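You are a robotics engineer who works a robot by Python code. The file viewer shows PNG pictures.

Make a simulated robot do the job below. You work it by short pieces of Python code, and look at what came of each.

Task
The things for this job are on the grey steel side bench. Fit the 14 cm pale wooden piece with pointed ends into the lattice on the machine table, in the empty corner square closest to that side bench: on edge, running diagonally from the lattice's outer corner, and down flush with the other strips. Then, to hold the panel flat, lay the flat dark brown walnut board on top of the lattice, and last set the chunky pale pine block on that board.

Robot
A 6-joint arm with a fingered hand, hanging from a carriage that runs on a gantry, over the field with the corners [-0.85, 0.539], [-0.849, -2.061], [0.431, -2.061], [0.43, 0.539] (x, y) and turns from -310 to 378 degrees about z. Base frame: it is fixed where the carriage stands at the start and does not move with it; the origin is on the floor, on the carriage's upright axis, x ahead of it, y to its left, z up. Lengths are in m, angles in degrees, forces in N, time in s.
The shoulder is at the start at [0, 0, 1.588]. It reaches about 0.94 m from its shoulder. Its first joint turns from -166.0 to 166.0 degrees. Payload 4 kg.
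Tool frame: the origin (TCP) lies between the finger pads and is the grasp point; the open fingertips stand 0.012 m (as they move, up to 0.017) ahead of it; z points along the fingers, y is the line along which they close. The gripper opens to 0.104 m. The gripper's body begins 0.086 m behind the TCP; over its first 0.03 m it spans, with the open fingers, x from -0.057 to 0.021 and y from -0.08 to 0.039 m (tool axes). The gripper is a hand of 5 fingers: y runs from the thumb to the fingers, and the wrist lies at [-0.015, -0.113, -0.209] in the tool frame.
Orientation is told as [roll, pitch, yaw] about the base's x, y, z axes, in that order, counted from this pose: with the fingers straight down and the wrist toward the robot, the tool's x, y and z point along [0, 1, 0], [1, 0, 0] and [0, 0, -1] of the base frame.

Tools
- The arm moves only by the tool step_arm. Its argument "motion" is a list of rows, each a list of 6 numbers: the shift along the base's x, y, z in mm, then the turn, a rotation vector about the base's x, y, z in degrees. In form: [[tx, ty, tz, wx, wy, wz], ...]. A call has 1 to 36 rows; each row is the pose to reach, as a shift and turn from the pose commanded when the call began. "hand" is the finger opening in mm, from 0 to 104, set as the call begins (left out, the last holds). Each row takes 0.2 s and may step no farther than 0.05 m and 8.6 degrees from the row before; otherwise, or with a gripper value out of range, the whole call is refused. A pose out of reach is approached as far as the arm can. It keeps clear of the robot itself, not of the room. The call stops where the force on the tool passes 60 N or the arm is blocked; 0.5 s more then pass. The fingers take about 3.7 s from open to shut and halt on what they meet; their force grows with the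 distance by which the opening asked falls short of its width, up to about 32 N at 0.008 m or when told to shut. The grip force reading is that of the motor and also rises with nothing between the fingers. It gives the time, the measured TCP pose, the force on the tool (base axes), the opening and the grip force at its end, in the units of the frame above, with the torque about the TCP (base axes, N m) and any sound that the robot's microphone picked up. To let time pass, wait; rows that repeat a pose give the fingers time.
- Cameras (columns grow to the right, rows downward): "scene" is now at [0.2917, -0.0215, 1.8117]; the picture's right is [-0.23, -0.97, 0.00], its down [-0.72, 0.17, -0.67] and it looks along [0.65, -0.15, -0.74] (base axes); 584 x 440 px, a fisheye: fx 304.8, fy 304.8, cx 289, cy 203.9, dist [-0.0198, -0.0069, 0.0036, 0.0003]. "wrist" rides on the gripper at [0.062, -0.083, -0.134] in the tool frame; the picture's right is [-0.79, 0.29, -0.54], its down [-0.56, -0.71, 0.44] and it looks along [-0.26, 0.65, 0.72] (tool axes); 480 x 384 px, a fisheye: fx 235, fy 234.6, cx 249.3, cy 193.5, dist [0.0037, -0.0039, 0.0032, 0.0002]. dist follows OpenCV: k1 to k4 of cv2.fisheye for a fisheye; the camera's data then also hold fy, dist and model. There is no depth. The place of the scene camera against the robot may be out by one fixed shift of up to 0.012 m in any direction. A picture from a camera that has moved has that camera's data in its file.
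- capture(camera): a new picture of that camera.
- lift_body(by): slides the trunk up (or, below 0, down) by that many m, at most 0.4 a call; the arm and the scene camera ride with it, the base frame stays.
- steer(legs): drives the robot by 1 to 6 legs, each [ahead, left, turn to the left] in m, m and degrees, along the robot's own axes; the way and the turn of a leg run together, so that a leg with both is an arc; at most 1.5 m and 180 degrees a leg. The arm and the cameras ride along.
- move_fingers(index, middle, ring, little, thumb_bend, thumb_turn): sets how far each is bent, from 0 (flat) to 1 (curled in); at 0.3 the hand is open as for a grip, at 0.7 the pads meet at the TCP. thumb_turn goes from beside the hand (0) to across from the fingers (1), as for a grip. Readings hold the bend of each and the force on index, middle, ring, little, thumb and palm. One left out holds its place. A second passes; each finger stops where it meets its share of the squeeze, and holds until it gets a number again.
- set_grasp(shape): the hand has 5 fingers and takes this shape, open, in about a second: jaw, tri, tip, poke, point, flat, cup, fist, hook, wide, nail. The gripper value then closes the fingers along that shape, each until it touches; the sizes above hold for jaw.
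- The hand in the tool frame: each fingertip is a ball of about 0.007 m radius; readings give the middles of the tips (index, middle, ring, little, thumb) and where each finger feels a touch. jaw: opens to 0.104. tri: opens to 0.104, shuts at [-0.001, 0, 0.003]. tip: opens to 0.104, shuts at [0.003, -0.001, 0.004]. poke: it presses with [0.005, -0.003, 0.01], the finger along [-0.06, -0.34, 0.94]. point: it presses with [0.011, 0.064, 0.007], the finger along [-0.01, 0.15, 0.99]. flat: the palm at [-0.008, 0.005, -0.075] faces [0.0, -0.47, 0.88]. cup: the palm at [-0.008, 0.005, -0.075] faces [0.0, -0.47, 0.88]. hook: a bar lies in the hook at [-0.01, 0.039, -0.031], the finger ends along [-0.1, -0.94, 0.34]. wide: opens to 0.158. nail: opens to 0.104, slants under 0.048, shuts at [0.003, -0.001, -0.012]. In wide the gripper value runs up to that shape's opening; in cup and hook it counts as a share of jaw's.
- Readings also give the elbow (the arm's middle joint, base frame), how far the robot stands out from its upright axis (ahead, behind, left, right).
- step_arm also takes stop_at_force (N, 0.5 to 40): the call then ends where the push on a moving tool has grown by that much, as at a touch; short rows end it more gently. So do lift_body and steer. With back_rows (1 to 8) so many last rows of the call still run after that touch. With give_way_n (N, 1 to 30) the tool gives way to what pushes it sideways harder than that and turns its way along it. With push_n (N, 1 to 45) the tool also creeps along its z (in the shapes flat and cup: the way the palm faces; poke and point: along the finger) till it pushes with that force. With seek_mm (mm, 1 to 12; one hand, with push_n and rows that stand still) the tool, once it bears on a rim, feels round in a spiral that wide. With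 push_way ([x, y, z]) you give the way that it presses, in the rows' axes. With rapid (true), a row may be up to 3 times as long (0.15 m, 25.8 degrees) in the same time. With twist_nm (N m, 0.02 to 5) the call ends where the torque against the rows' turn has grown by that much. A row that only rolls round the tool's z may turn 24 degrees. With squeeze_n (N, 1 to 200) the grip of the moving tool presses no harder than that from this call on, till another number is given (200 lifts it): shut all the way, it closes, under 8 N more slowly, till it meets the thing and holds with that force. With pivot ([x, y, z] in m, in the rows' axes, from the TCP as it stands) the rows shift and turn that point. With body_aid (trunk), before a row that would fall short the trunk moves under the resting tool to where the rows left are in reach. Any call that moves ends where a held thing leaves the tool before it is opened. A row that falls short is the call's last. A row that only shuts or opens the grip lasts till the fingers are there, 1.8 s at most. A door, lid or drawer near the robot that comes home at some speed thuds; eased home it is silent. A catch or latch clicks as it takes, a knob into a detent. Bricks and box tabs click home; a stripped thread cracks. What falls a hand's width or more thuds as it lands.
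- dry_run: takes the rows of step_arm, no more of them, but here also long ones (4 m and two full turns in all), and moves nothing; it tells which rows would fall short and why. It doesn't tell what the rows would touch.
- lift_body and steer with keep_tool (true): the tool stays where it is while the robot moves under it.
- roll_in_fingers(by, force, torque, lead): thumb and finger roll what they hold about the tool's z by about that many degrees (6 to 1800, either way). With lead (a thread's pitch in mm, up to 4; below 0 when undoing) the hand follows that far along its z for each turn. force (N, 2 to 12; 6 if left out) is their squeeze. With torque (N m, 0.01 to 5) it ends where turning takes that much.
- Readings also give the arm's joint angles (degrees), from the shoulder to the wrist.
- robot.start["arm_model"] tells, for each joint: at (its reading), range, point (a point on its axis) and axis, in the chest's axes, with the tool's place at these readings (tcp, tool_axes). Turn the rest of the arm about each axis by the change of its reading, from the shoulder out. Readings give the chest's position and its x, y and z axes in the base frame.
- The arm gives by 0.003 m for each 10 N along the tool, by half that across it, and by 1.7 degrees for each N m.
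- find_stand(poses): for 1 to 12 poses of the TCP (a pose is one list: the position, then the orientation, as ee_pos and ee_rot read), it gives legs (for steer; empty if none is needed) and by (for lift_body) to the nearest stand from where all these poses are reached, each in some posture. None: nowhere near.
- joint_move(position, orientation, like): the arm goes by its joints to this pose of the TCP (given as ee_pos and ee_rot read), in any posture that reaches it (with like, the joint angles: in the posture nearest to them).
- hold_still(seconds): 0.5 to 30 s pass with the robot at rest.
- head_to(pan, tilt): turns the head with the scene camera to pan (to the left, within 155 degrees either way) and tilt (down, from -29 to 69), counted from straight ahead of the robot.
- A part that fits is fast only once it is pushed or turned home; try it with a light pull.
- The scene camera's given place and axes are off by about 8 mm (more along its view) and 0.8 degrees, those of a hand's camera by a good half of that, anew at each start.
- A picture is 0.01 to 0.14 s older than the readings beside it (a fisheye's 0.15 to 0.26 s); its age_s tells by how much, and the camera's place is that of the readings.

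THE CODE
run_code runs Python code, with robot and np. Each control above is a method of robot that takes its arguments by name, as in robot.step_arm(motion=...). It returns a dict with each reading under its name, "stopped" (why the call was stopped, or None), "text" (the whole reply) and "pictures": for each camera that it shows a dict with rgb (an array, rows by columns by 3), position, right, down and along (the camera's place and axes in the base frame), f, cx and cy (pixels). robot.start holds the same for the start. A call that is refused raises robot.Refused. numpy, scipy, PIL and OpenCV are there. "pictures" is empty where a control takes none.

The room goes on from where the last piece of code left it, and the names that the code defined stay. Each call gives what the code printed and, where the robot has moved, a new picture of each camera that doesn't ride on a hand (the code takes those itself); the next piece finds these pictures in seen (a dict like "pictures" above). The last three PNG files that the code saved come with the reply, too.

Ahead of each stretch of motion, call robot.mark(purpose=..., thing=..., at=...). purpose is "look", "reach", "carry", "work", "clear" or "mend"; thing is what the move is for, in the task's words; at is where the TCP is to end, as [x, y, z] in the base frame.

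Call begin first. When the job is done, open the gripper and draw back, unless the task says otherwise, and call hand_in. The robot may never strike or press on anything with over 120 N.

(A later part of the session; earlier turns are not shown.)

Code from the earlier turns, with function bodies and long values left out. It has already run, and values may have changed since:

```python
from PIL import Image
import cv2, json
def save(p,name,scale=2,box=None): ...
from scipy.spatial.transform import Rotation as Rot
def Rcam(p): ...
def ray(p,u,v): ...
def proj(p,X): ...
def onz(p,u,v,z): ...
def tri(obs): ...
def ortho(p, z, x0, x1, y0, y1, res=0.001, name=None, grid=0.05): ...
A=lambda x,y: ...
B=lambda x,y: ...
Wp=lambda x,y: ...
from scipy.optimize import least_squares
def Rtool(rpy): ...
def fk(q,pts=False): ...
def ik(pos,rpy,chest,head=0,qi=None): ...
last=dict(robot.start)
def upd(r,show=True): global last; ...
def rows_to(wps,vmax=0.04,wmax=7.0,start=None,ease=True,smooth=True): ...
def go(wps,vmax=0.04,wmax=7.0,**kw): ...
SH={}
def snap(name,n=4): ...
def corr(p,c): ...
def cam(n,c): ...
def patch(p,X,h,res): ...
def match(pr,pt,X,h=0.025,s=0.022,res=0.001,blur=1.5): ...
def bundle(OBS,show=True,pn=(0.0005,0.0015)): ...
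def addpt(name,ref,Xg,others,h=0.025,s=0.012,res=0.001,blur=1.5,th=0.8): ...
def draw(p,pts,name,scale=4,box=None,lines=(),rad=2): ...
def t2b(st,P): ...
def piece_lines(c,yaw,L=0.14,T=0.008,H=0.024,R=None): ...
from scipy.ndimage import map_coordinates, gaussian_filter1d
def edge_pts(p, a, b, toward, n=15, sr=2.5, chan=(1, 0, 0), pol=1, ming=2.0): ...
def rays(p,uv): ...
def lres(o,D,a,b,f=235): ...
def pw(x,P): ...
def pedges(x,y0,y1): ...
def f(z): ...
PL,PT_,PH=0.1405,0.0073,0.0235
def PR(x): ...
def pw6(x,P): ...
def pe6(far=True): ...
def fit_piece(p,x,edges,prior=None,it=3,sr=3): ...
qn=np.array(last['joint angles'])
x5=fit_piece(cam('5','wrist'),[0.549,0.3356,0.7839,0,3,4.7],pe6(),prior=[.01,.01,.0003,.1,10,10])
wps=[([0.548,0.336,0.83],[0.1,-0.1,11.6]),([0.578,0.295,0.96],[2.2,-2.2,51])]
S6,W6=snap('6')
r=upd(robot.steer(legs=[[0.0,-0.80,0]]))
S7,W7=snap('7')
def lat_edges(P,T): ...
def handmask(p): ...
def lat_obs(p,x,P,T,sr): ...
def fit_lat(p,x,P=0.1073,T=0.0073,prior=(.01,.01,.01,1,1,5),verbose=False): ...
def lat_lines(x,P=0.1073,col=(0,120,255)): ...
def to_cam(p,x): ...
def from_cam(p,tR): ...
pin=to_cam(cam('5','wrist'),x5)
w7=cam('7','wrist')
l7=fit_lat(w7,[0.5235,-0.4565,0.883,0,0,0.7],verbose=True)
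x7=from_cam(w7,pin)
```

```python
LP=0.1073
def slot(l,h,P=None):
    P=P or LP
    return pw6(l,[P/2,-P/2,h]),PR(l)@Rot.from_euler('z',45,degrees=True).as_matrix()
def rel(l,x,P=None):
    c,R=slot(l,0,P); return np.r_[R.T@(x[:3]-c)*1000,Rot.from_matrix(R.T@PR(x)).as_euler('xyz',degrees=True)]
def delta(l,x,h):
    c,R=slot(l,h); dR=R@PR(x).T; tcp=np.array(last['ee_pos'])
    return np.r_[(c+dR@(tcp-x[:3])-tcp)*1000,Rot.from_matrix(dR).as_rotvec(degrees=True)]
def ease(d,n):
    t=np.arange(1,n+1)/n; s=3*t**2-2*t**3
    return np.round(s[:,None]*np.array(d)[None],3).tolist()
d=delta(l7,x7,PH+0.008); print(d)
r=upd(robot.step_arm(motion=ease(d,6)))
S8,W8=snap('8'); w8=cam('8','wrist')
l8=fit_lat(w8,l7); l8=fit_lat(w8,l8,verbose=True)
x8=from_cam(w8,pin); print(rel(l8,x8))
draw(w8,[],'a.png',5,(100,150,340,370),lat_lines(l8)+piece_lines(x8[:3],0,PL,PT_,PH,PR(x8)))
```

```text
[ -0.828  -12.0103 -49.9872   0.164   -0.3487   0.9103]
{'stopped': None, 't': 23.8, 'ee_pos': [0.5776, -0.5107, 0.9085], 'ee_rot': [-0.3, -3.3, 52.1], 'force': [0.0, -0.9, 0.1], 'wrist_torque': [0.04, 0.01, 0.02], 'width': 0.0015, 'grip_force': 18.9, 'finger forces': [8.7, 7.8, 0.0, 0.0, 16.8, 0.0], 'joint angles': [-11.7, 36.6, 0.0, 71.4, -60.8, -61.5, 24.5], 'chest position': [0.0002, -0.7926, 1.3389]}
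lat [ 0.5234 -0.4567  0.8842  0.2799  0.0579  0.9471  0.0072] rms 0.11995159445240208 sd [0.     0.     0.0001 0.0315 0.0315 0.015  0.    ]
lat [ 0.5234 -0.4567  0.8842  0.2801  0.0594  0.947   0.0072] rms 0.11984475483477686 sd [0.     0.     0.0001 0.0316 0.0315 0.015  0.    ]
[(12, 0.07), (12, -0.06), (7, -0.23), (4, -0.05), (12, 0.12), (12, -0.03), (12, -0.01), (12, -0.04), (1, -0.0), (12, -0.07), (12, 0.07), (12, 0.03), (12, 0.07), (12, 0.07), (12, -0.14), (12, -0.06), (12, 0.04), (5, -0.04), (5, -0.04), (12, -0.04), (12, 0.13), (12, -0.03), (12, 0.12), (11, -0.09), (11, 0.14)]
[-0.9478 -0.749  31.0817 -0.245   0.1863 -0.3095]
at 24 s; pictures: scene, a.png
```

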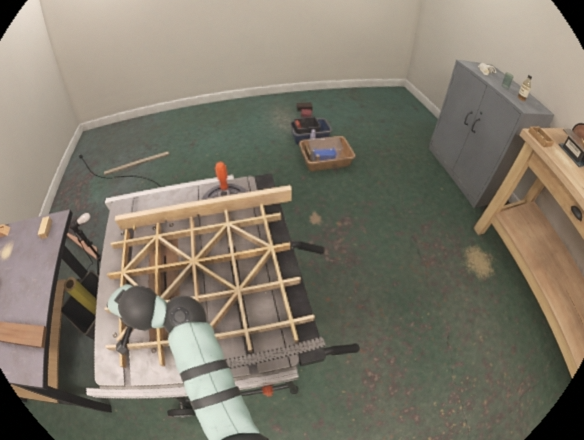

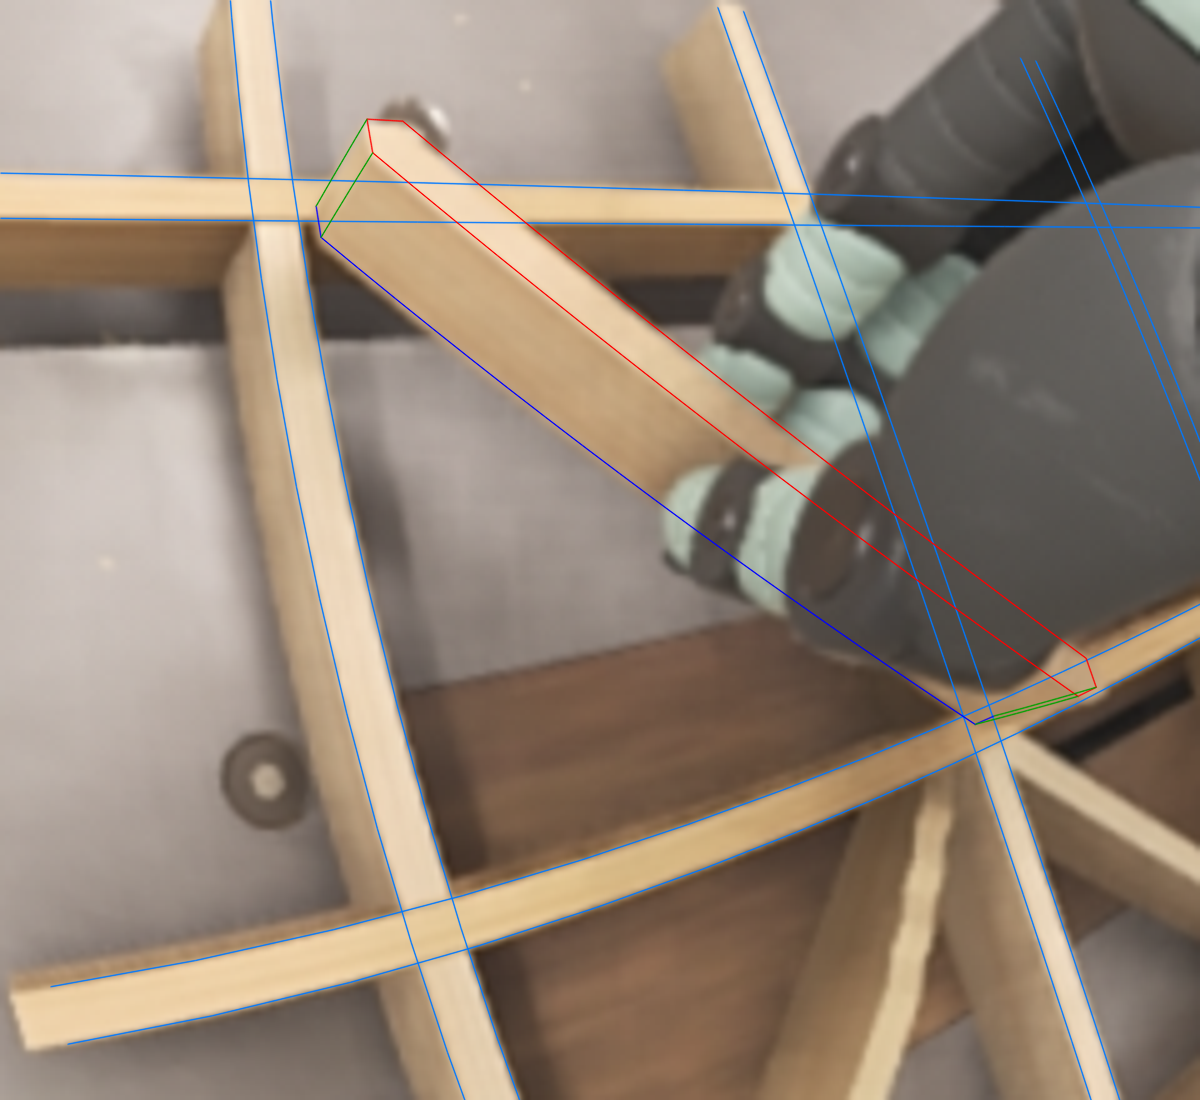

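```python
def crop(p,box,sc,lines=()):
    draw(p,[],'t.png',sc,box,lines); return np.array(Image.open('t.png'))
w5=cam('5','wrist')
def pe_full(L,T,H):
    return [([T/2,0.018,0],[T/2,0.063,0],[-1,0,0],15),([-T/2,0.005,0],[-T/2,0.063,0],[1,0,0],15),([-T/2,0.012,-H],[-T/2,0.06,-H],[1,0,0],15),
       ([T*0.2,L/2-T*0.2,0],[T*0.3,L/2-T*0.3,0],[0,-1,0],4),([-T*0.2,L/2-T*0.2,0],[-T*0.3,L/2-T*0.3,0],[0,-1,0],4),
       ([-T/2,-0.0615,0],[-T/2,-0.0645,0],[1,0,0],4),([-T/2,-0.055,-H],[-T/2,-0.063,-H],[1,0,0],5),([T/2,-0.0615,0],[T/2,-0.0645,0],[-1,0,0],4),
       ([T*0.2,-L/2+T*0.2,0],[T*0.3,-L/2+T*0.3,0],[0,1,0],4),([-T/2,-L/2+T/2,-0.006],[-T/2,-L/2+T/2,-0.018],[0,1,0],8)]
res={}
for nm,pr in [('free',[.01,.01,.01,10,10,10]),('level',[.01,.01,.01,.05,10,10])]:
    xx=fit_piece(w5,x5,pe_full(PL,PT_,PH),prior=pr); res[nm]=xx; print(nm,rel(l8,from_cam(w8,to_cam(w5,xx))))
xx=res['level']; ims=[]
for n in '5678':
    p=cam(n,'wrist'); y=from_cam(p,to_cam(w5,xx)); Ls=piece_lines(y[:3],0,PL,PT_,PH,PR(y))
    ims.append(np.hstack([crop(p,(155,170,195,210),8),crop(p,(155,170,195,210),8,Ls),crop(p,(285,265,325,305),8),crop(p,(285,265,325,305),8,Ls)]))
import os; os.remove('t.png')
Image.fromarray(np.vstack(ims)).save('a.png')
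```

```text
piece [ 0.5485  0.3354  0.7859 -0.9308  2.7711  4.6571] n [15, 15, 15, 4, 4, 4, 5, 4, 4, 8] rms 0.09298291030829041 sd [0.0002 0.0002 0.0003 0.3299 0.2057 0.2391]
free [-2.3831 -0.8632 32.964  -1.1315 -0.3331 -0.9285]
piece [ 0.5479  0.335   0.7867 -0.0368  2.3421  5.2905] n [15, 15, 15, 4, 4, 4, 5, 4, 4, 8] rms 0.11471981043354872 sd [0.0001 0.0001 0.0001 0.0591 0.1565 0.0505]
level [-3.0413 -1.171  33.7626 -0.2719 -0.7597 -0.2941]
at 24 s; pictures: a.png
```

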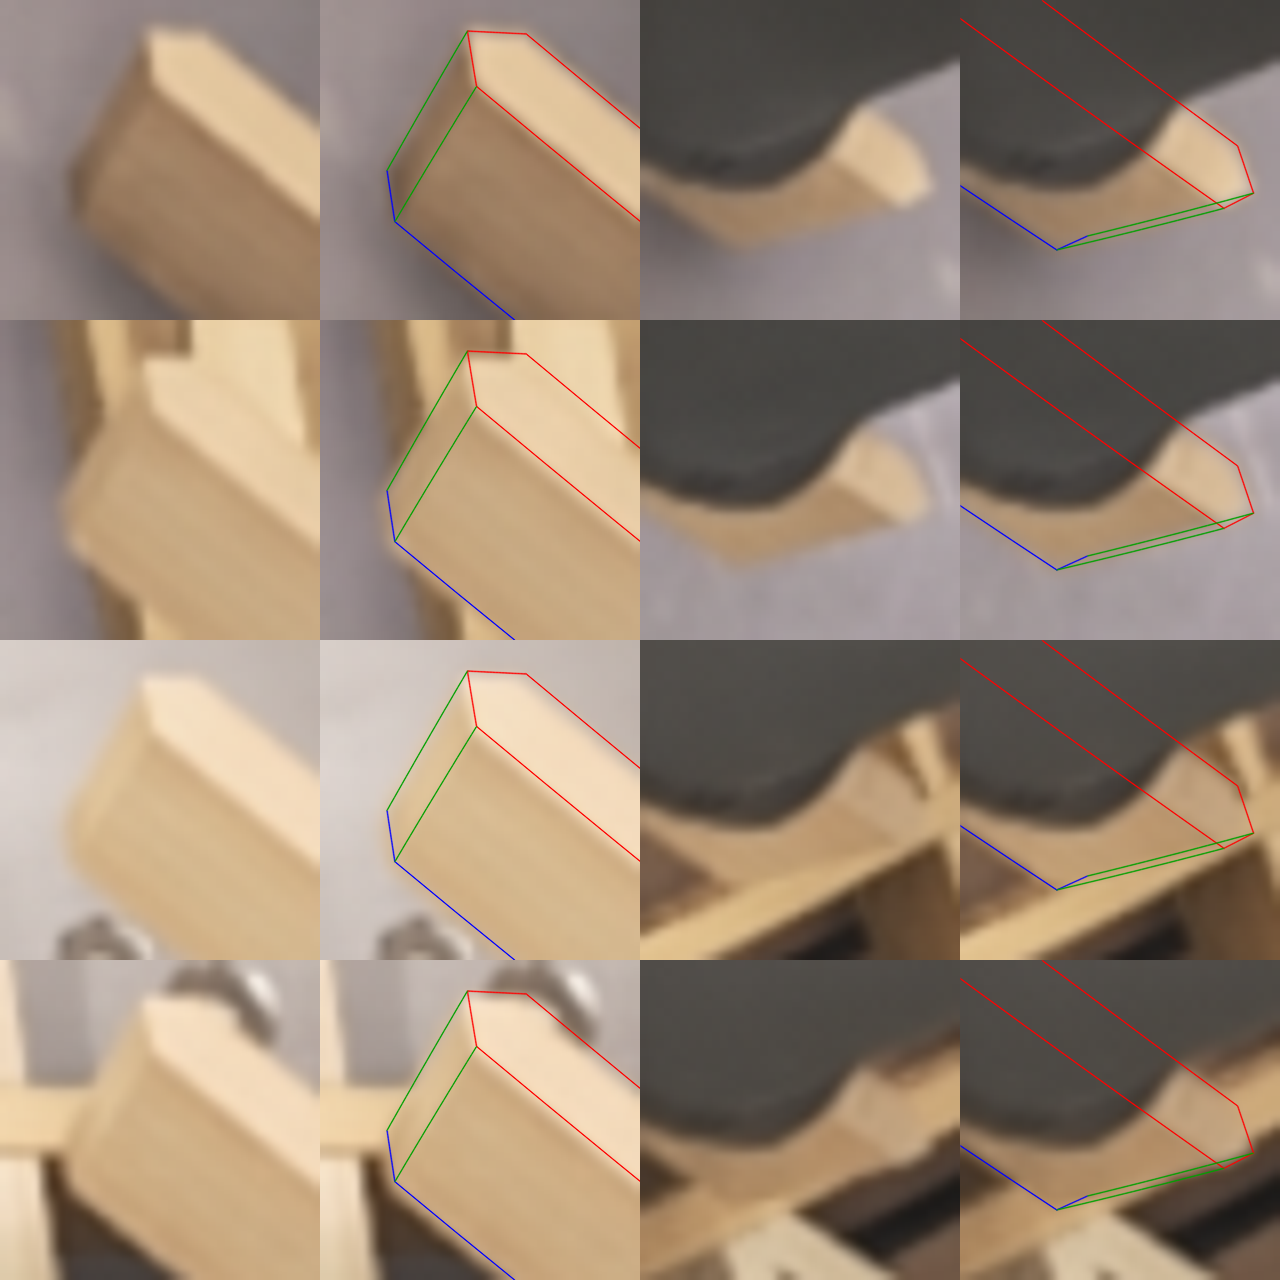

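```python
def edge_any(p,a,b,n=10,sr=1.5,ming=3.0,hw=1.0):
    g=p['rgb'].astype(float); out=[]
    a=np.array(a,float); b=np.array(b,float); d=(b-a)/np.linalg.norm(b-a)
    for P in np.linspace(a,b,n):
        u=proj(p,P); t=proj(p,P+d*1e-4)-u; t/=np.linalg.norm(t); nn=np.array([-t[1],t[0]])
        s=np.arange(-sr-1.5,sr+1.51,0.1)
        pr=np.array([np.mean([map_coordinates(g[...,c],(u+k*t+s[:,None]*nn).T[::-1],order=1) for k in np.linspace(-hw,hw,5)],0) for c in range(3)])
        gr=np.linalg.norm(gaussian_filter1d(pr,5,order=1,mode='nearest',axis=1),axis=0)*10
        i=np.argmax(gr[15:-15])+15
        if 15<i<len(s)-16 and gr[i]>ming: out.append(u+s[i]*nn)
    return np.array(out).reshape(-1,2)
def pe_m(L,T,H):
    return [([T/2,0.047,0],[T/2,0.064,0],'7',10),([T/2,0.018,0],[T/2,0.038,0],'8',10),([-T/2,0.01,0],[-T/2,0.063,0],'678',8),([-T/2,0.03,-H],[-T/2,0.055,-H],'7',8),([-T/2,0.012,-H],[-T/2,0.063,-H],'8',15),
       ([T*0.2,L/2-T*0.2,0],[T*0.3,L/2-T*0.3,0],'678',2),([-T*0.2,L/2-T*0.2,0],[-T*0.3,L/2-T*0.3,0],'678',2),([0,L/2,-0.008],[0,L/2,-0.02],'7',6),([-T*0.2,L/2-T*0.2,-H],[-T*0.3,L/2-T*0.3,-H],'678',2),
       ([-T/2,-0.060,0],[-T/2,-0.064,0],'678',3),([-T/2,-0.055,-H],[-T/2,-0.062,-H],'67',4),([T/2,-0.0615,0],[T/2,-0.0645,0],'678',2),
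       ([T*0.2,-L/2+T*0.2,0],[T*0.3,-L/2+T*0.3,0],'6',4),([-T/2,-L/2+T/2,-0.006],[-T/2,-L/2+T/2,-0.019],'6',8)]
def fit_multi(x,L,ref='8',pe=pe_m,TH=(0.0073,0.0235),sTH=(0.0002,0.0005),verbose=False):
    x=np.r_[x[:6],TH]; pr=cam(ref,'wrist')
    for k in range(3):
        E=[]
        for a,b,vs,n in pe(L,x[6],x[7]):
            uv=[]
            for v in vs:
                q=dict(pr); q['rgb']=SH[v]['wrist']['rgb']; uv.append(edge_any(q,pw6(x,a),pw6(x,b),n))
            E.append(rays(pr,np.vstack(uv)))
        def f(z): return np.concatenate([lres(pr['position'],D,pw6(z,e[0]),pw6(z,e[1]))/0.2 for D,e in zip(E,pe(L,z[6],z[7]))]+[(z[6:]-TH)/np.array(sTH)])
        r=least_squares(f,x,loss='soft_l1',x_scale=[.001]*3+[1]*3+[.001]*2); x=r.x
    if verbose: print([(len(D),round(float(np.mean(lres(pr['position'],D,pw6(x,e[0]),pw6(x,e[1])))),2)) for D,e in zip(E,pe(L,x[6],x[7])) if len(D)],np.sqrt(np.diag(np.linalg.inv(r.jac.T@r.jac))))
    return x
for L in (0.1395,0.1405,0.1412):
    xx=fit_multi(from_cam(w8,to_cam(w5,res['level'])),L,verbose=True); print(L,rel(l8,xx),xx[6:])
# lattice height from the foot of its strips
for p,l in ((w7,l7),(w8,l8)):
  for a,b in [([-0.04,-l[6]/2,0],[-0.015,-l[6]/2,0]),([-l[6]/2,-0.03,0],[-l[6]/2,-0.07,0]),([2*LP-l[6]/2,-0.16,0],[2*LP-l[6]/2,-0.18,0])]:
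    D=rays(p,edge_any(p,pw6(l,np.array(a)-[0,0,.0235]),pw6(l,np.array(b)-[0,0,.0235]),sr=2))
    if len(D): print(len(D),least_squares(lambda h:lres(p['position'],D,pw6(l,np.array(a)-[0,0,h[0]]),pw6(l,np.array(b)-[0,0,h[0]])),[0.023]).x)
```

```text
[(10, -0.08), (10, 0.15), (24, 0.01), (7, -0.04), (15, -0.01), (6, -0.07), (6, 0.06), (6, -0.13), (6, 0.11), (8, 0.01), (7, -0.02), (6, 0.07), (4, -0.09), (8, -0.03)] [0.0001 0.0002 0.0002 0.2383 0.5201 0.1782 0.0001 0.0003]
0.1395 [-3.0487 -0.6478 33.5304 -0.6647  0.7797 -0.1957] [0.0072 0.0231]
[(10, -0.07), (10, 0.13), (24, 0.01), (7, 0.02), (15, -0.01), (6, -0.06), (6, 0.07), (6, -0.13), (6, 0.1), (9, 0.03), (7, -0.03), (6, 0.08), (4, -0.08), (8, -0.03)] [0.0001 0.0002 0.0002 0.2331 0.4894 0.1751 0.0001 0.0003]
0.1405 [-2.4057 -1.0212 32.6981 -0.6598  0.6801 -0.2041] [0.0073 0.0233]
[(10, -0.06), (10, 0.12), (24, 0.01), (6, -0.01), (15, -0.0), (6, -0.06), (6, 0.06), (6, -0.12), (6, 0.09), (9, 0.02), (7, -0.01), (6, 0.08), (4, -0.08), (8, -0.03)] [0.0001 0.0002 0.0002 0.2337 0.4882 0.1759 0.0001 0.0003]
0.1412 [-1.9589 -1.3007 32.1235 -0.6242  0.6775 -0.1754] [0.0073 0.0234]
10 [0.0224]
10 [0.0216]
10 [0.024]
10 [0.0229]
10 [0.0222]
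9 [0.023]
at 24 s; pictures: none, as the robot has not moved
```

```python
x8=fit_multi(from_cam(w8,to_cam(w5,res['level'])),0.1405); PH=0.0233
pin=to_cam(w8,x8)
d=delta(l8,x8,PH+0.002); print(d)
r=upd(robot.step_arm(motion=ease(d,4),stop_at_force=4))
S9,W9=snap('9'); w9=cam('9','wrist')
l9=fit_lat(w9,l8); l9=fit_lat(w9,l9)
x9=from_cam(w9,pin); print(rel(l9,x9))
draw(w9,[],'a.png',6,(140,155,340,330),lat_lines(l9)+piece_lines(x9[:3],0,PL,PT_,PH,PR(x9)))
save(W9,'b.png',6,(140,155,340,330))
```

```text
[ 0.9259  2.6104 -7.3644  0.9477 -0.0014  0.1991]
{'stopped': None, 't': 25.0, 'ee_pos': [0.5776, -0.5073, 0.9005], 'ee_rot': [0.3, -4.0, 51.9], 'force': [-0.5, 0.4, 0.1], 'wrist_torque': [-0.02, 0.01, -0.04], 'width': 0.0015, 'grip_force': 18.3, 'finger forces': [8.6, 7.9, 0.0, 0.0, 16.8, 0.1], 'joint angles': [-11.9, 35.9, 0.0, 70.7, -58.2, -60.0, 22.1], 'chest position': [-0.0, -0.7925, 1.3389]}
lat [ 0.522  -0.4572  0.8833  0.1251  0.202   0.5505  0.0072] rms 0.12172220432546232 sd [0.     0.     0.0001 0.0306 0.0301 0.0143 0.    ]
lat [ 0.522  -0.4572  0.8833  0.124   0.2029  0.5512  0.0072] rms 0.1206780032833964 sd [0.     0.     0.0001 0.0306 0.03   0.0143 0.    ]
[ 1.4832  0.018  25.7024  0.0113 -0.1949  0.1074]
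at 25 s; pictures: scene, a.png, b.png
```

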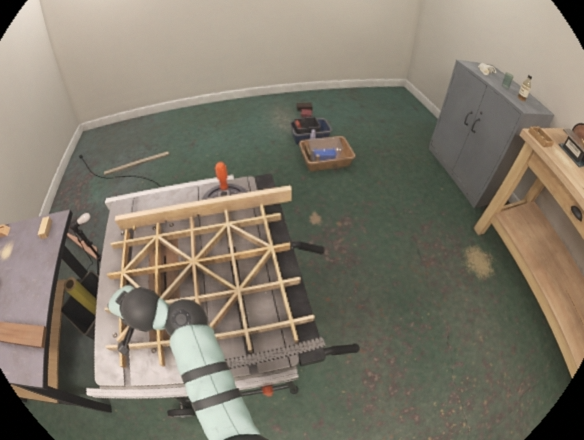

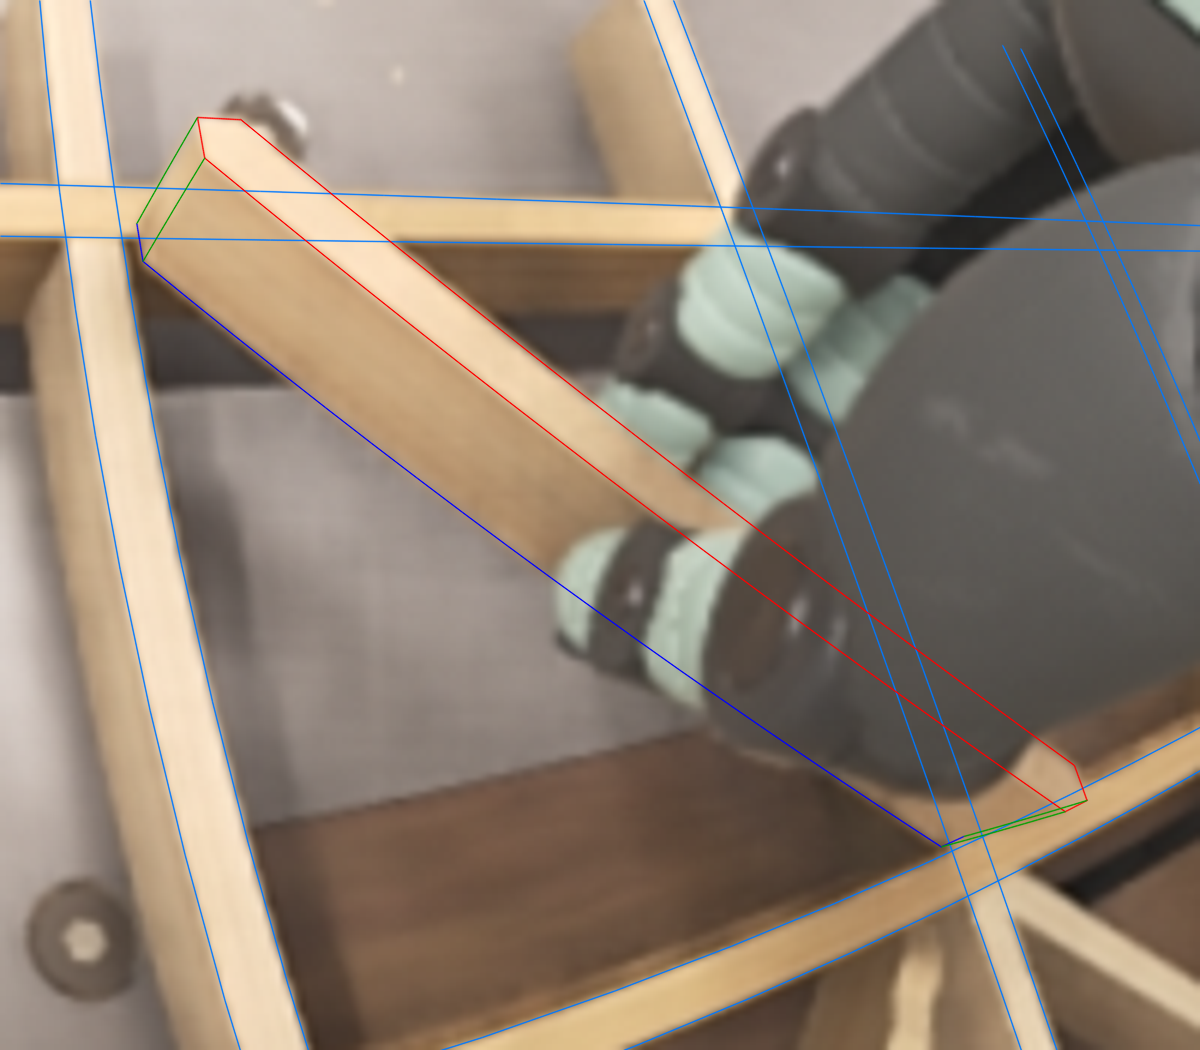

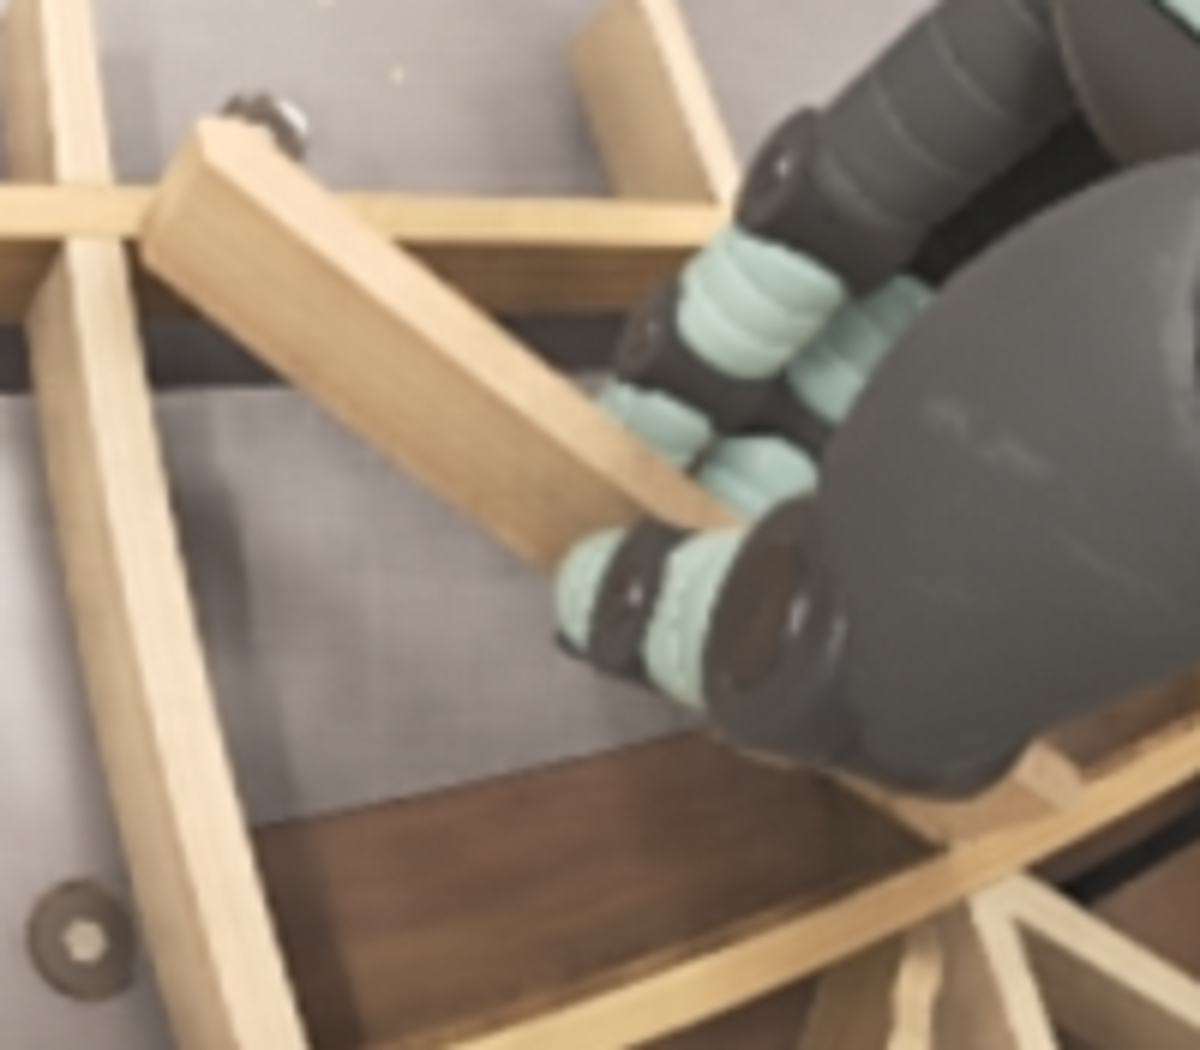

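```python
Rs=slot(l9,0)[1]; lat=Rs[:,0]; lon=Rs[:,1]
rows=[list(lat*a+[0,0,z])+[0,0,0] for a,z in [(-0.7,-0.6),(-1.1,-1.5),(-1.1,-3),(-1.1,-4.5),(-1.1,-6)]]
r=upd(robot.step_arm(motion=rows,stop_at_force=3))
def look(n,l,pics=True):
    S,W=snap(n); p=cam(n,'wrist'); l=fit_lat(p,l); l=fit_lat(p,l); x=from_cam(p,pin); print('rel',rel(l,x))
    if pics:
        draw(p,[],'a.png',6,(140,155,340,330),lat_lines(l)+piece_lines(x[:3],0,PL,PT_,PH,PR(x))); save(W,'b.png',6,(140,155,340,330))
    return p,l,x
w10,l10,x10=look('10',l9)
```

```text
{'stopped': None, 't': 26.4, 'ee_pos': [0.5775, -0.5082, 0.8957], 'ee_rot': [0.2, -4.0, 51.9], 'force': [0.4, 1.0, 0.5], 'wrist_torque': [-0.03, -0.06, 0.05], 'width': 0.0015, 'grip_force': 18.5, 'finger forces': [8.2, 9.1, 0.0, 0.1, 16.8, 0.1], 'joint angles': [-11.9, 35.3, 0.0, 70.7, -57.1, -59.7, 20.9], 'chest position': [0.0002, -0.7924, 1.3389]}
lat [ 0.5223 -0.4567  0.8843 -0.0568  0.1153  0.5286  0.0072] rms 0.1347047791410665 sd [0.     0.     0.0001 0.0312 0.0299 0.0149 0.    ]
lat [ 0.5223 -0.4567  0.8843 -0.0566  0.1148  0.5297  0.0072] rms 0.1356809802914949 sd [0.     0.     0.0001 0.0313 0.03   0.015  0.    ]
rel [ 0.5046  0.0022 20.0628  0.0216 -0.3685  0.0904]
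at 26 s; pictures: scene, a.png, b.png
```

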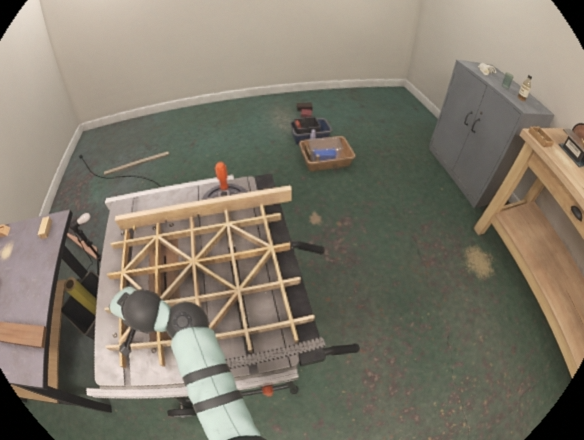

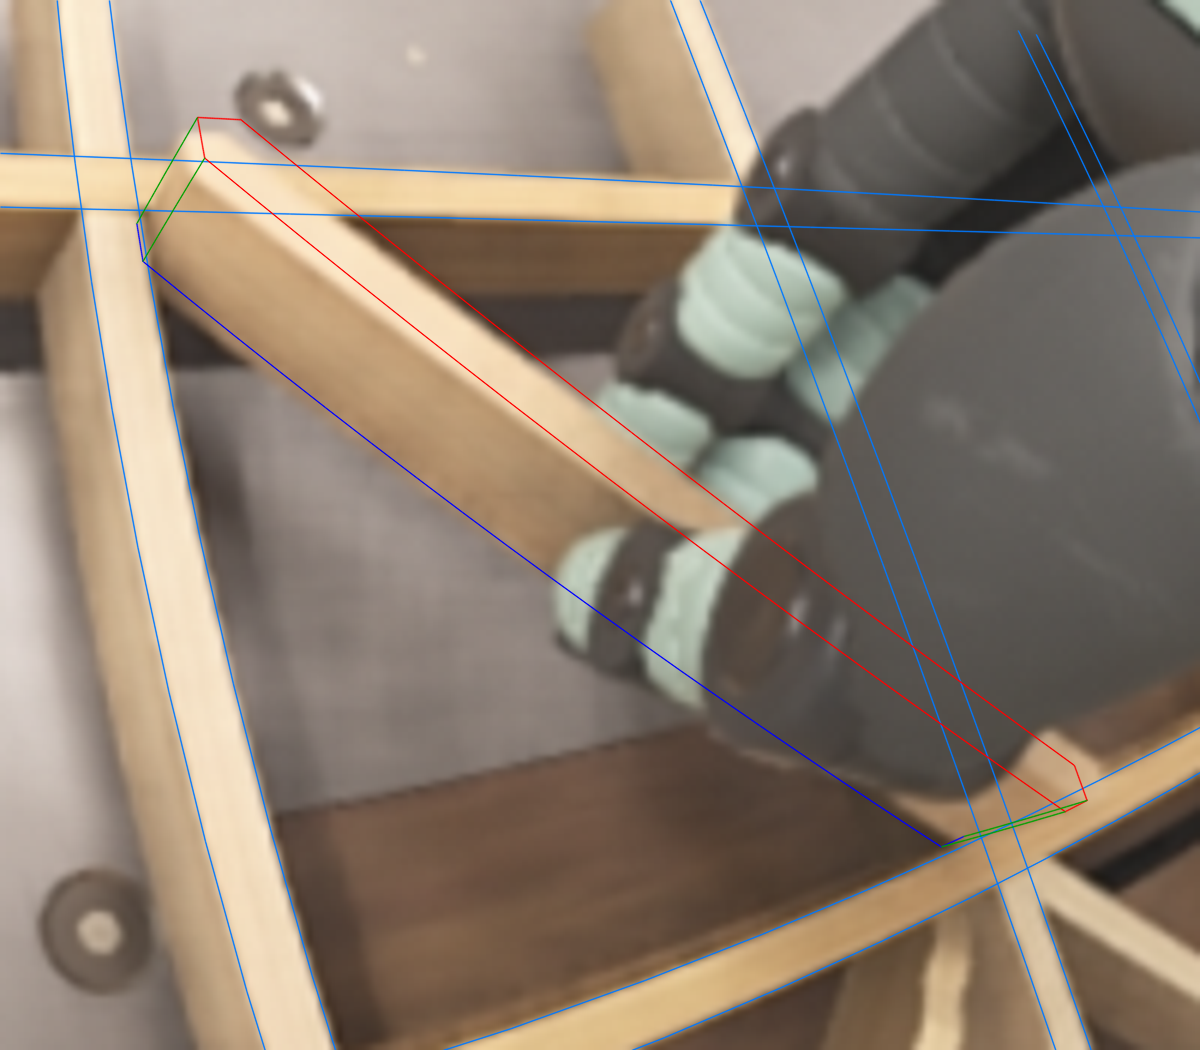

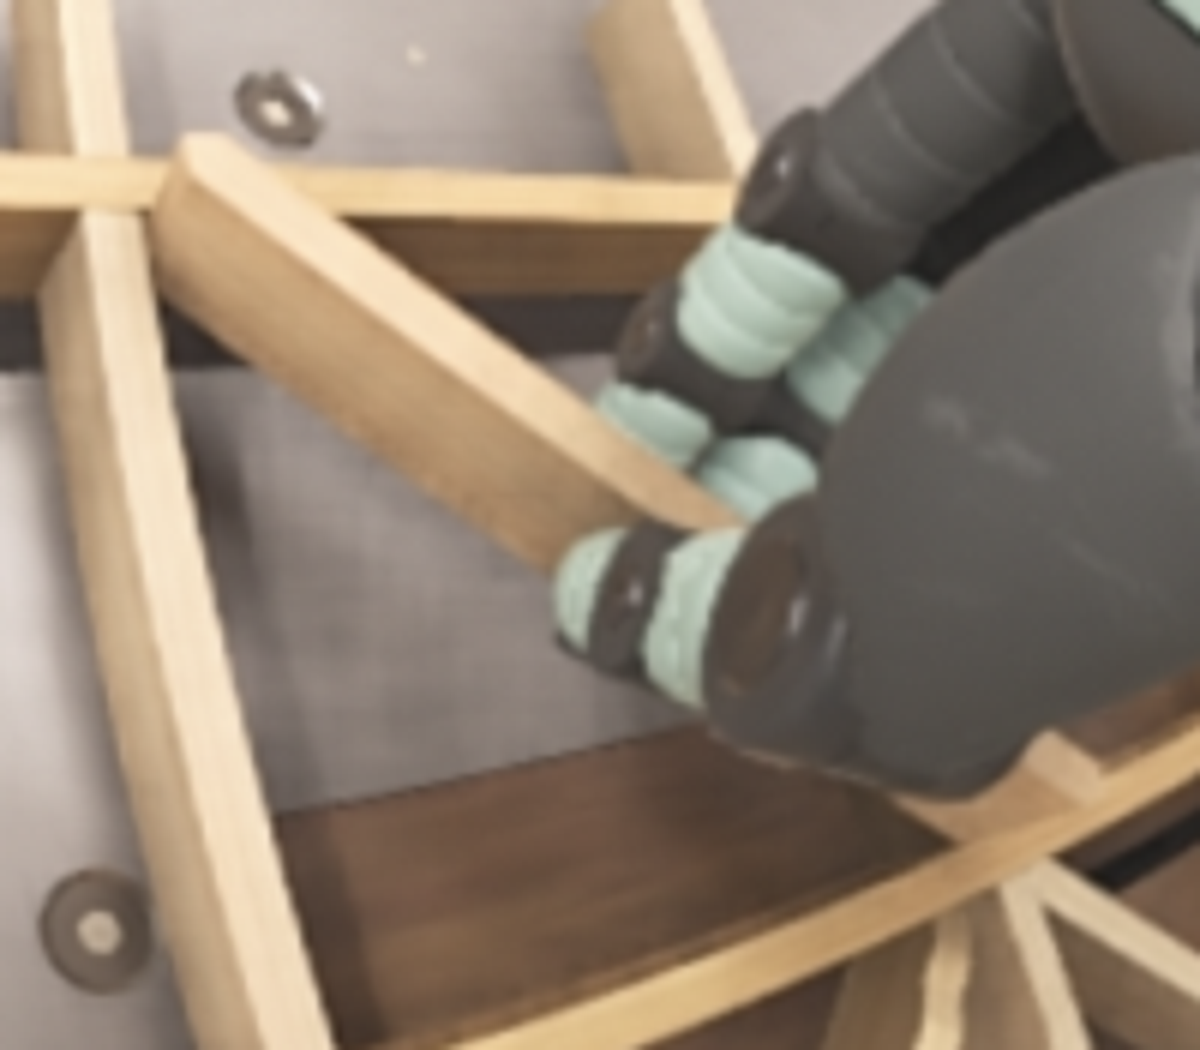

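```python
def lortho(p,l,z,x0,x1,y0,y1,res,lines=()):
    xs=np.arange(x1,x0,-res); ys=np.arange(y1,y0,-res)
    Xg=np.stack([np.repeat(xs[:,None],len(ys),1),np.repeat(ys[None],len(xs),0),np.full((len(xs),len(ys)),z)],-1)
    uv=proj(p,pw6(l,Xg)).astype(np.float32); im=cv2.remap(p['rgb'],uv[...,0],uv[...,1],cv2.INTER_CUBIC)
    for a,b,col in lines:
        q=[]
        for P in (a,b):
            o=PR(l).T@(p['position']-l[:3]); Q=PR(l).T@(P-l[:3]); Q=o+(Q-o)*(z-o[2])/(Q[2]-o[2]); q.append((int((y1-Q[1])/res),int((x1-Q[0])/res)))
        cv2.line(im,q[0],q[1],col,1,cv2.LINE_AA)
    return im
def mk_pe(v):
    def pe(L,T,H):
        return [([T/2,0.018,0],[T/2,0.045,0],[v],10),([-T/2,0.01,0],[-T/2,0.063,0],[v],15),([-T/2,0.012,-H],[-T/2,0.06,-H],[v],15),
       ([T*0.2,L/2-T*0.2,0],[T*0.3,L/2-T*0.3,0],[v],4),([-T*0.2,L/2-T*0.2,0],[-T*0.3,L/2-T*0.3,0],[v],4),
       ([-T/2,-0.058,0],[-T/2,-0.064,0],[v],5),([-T/2,-0.055,-H],[-T/2,-0.062,-H],[v],6),([T/2,-0.060,0],[T/2,-0.0635,0],[v],4),
       ([-T/2,-L/2+T/2,-0.006],[-T/2,-L/2+T/2,-0.019],[v],8)]
    return pe
def seed(l,r):
    c,R=slot(l,0); return np.r_[c+R@np.array(r[:3])/1000,Rot.from_matrix(R@Rot.from_euler('xyz',r[3:],degrees=True).as_matrix()).as_euler('xyz',degrees=True)]
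def tipsrel(l,x,L=0.1405):
    c,R=slot(l,0); return [R.T@(pw6(x,[0,s*L/2,-x[7]])-c)*1000 for s in (1,-1)]
y9=fit_multi(x9,0.1405,'9',mk_pe('9'),(0.0073,0.0233),(1e-4,1e-4),True); print(rel(l9,y9),tipsrel(l9,y9))
y10=fit_multi(seed(l10,[0.5,0,20.3,-2.5,-0.3,0.1]),0.1405,'10',mk_pe('10'),(0.0073,0.0233),(1e-4,1e-4),True); print(rel(l10,y10),tipsrel(l10,y10))
def ends(p,l,x,name='a.png'):
    Ls=[(a[0],a[1],a[2] if len(a)>2 else (255,0,0)) for a in lat_lines(l)+piece_lines(x[:3],0,PL,PT_,PH,PR(x))]
    Image.fromarray(np.vstack([np.hstack([lortho(p,l,0,*b,0.0001,q)[:550,:550] for q in ((),Ls)]) for b in [(0.08,0.14,-0.135,-0.075),(-0.02,0.04,-0.035,0.025)]])).save(name)
ends(w10,l10,y10)
```

```text
[(10, 0.04), (15, 0.04), (15, 0.0), (4, 0.09), (4, 0.09), (5, 0.07), (6, -0.02), (4, 0.08), (8, -0.02)] [0.0002 0.0004 0.0004 0.4169 0.2693 0.313  0.0001 0.0001]
[ 1.0168 -0.0951 26.2714  0.3738 -0.5531  0.3731] [array([ 0.7787, 70.3053,  3.4496]), array([  1.7023, -70.1887,   2.5329])]
[(10, 0.09), (15, 0.02), (15, 0.02), (4, 0.19), (4, 0.16), (5, -0.03), (6, 0.04), (4, 0.11), (8, -0.0)] [0.0001 0.0003 0.0004 0.4218 0.2348 0.3111 0.0001 0.0001]
[-0.2205  1.1514 20.8131 -3.4986 -0.9933 -0.2172] [array([ 0.5174, 69.8459, -6.7325]), array([ -0.1627, -70.3907,   1.8401])]
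at 26 s; pictures: a.png
```

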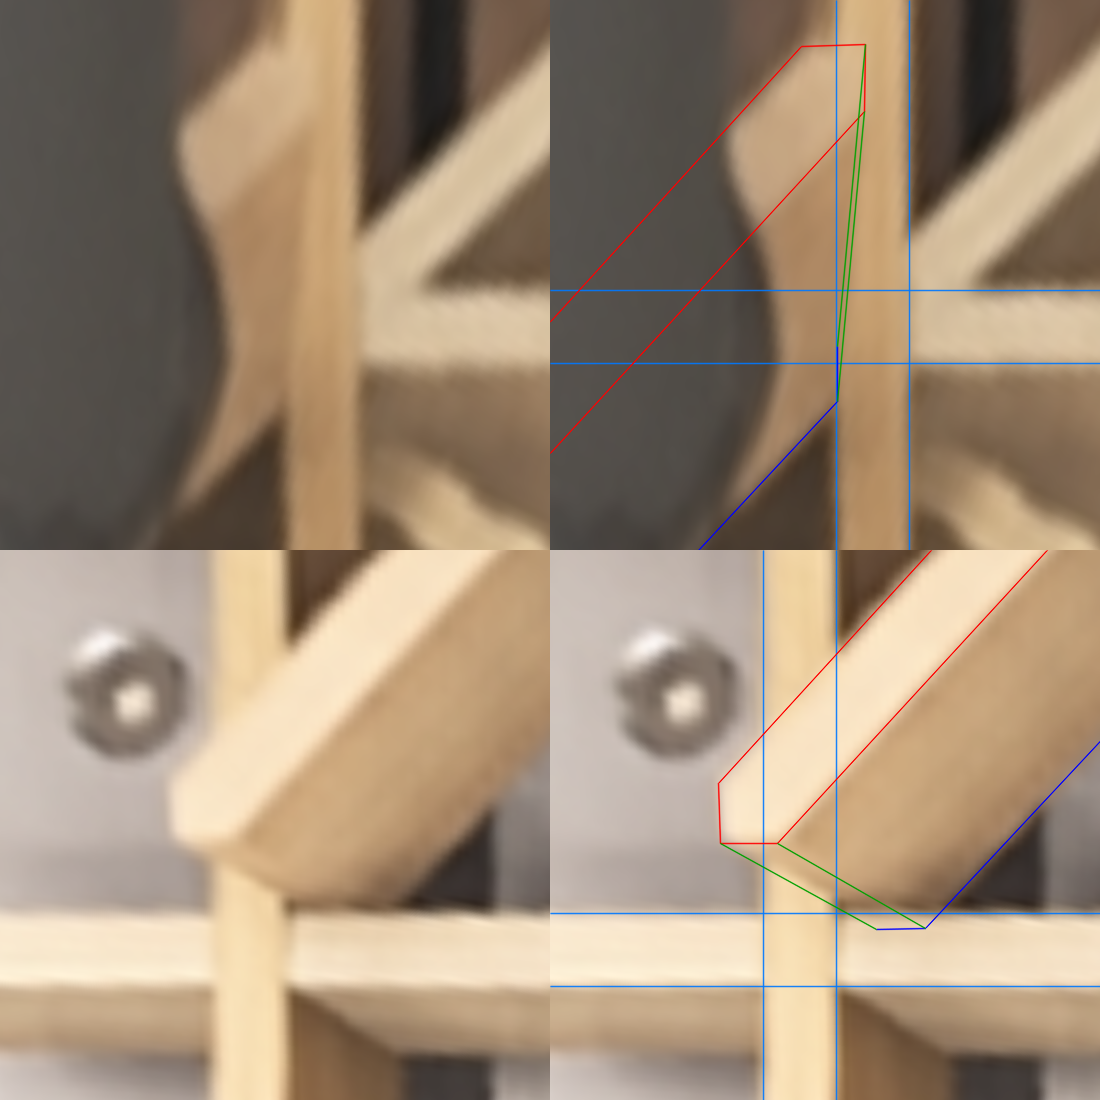

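```python
robot.mark(purpose='work',thing='14 cm pale wooden piece with pointed ends',at=[0.577,-0.509,0.877])
def prow(a,b,z,rx=0,ry=0,rz=0): return np.round(np.r_[lat*a+lon*b+[0,0,z],lat*rx+lon*ry+[0,0,rz]],3).tolist()
rows=[prow(-0.5,0.4,0,0,0,-0.15),prow(-0.9,0.8,0,0.3,0,-0.25),prow(-0.9,0.7,-0.2,1.0,0,-0.25),prow(-0.8,0.5,-0.5,1.8,0,-0.25),prow(-0.7,0.3,-1,2.5,0,-0.25)]
r=upd(robot.step_arm(motion=rows,stop_at_force=5))
pin=to_cam(w10,y10)
w11,l11,x11=look('11',l10)
```

```text
{'stopped': None, 't': 27.9, 'ee_pos': [0.5762, -0.5078, 0.8937], 'ee_rot': [2.7, -3.9, 51.9], 'force': [0.7, 0.4, 1.1], 'wrist_torque': [-0.08, -0.08, 0.02], 'width': 0.0015, 'grip_force': 18.4, 'finger forces': [8.1, 9.4, 0.0, 0.0, 17.0, 0.1], 'joint angles': [-11.0, 36.6, 0.0, 68.0, -59.8, -58.1, 23.4], 'chest position': [0.0003, -0.7923, 1.3389]}
lat [ 0.5217 -0.4582  0.8844  0.014   0.4492  0.7094  0.0072] rms 0.1253547761711898 sd [0.     0.     0.0001 0.0311 0.0302 0.0152 0.    ]
lat [ 0.5217 -0.4582  0.8844  0.0094  0.4509  0.7112  0.0072] rms 0.12583312913525657 sd [0.     0.     0.0001 0.0312 0.0303 0.0152 0.    ]
rel [-1.0101  0.9844 18.8432 -1.4475 -0.7958 -0.2591]
at 28 s; pictures: scene, a.png, b.png
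```

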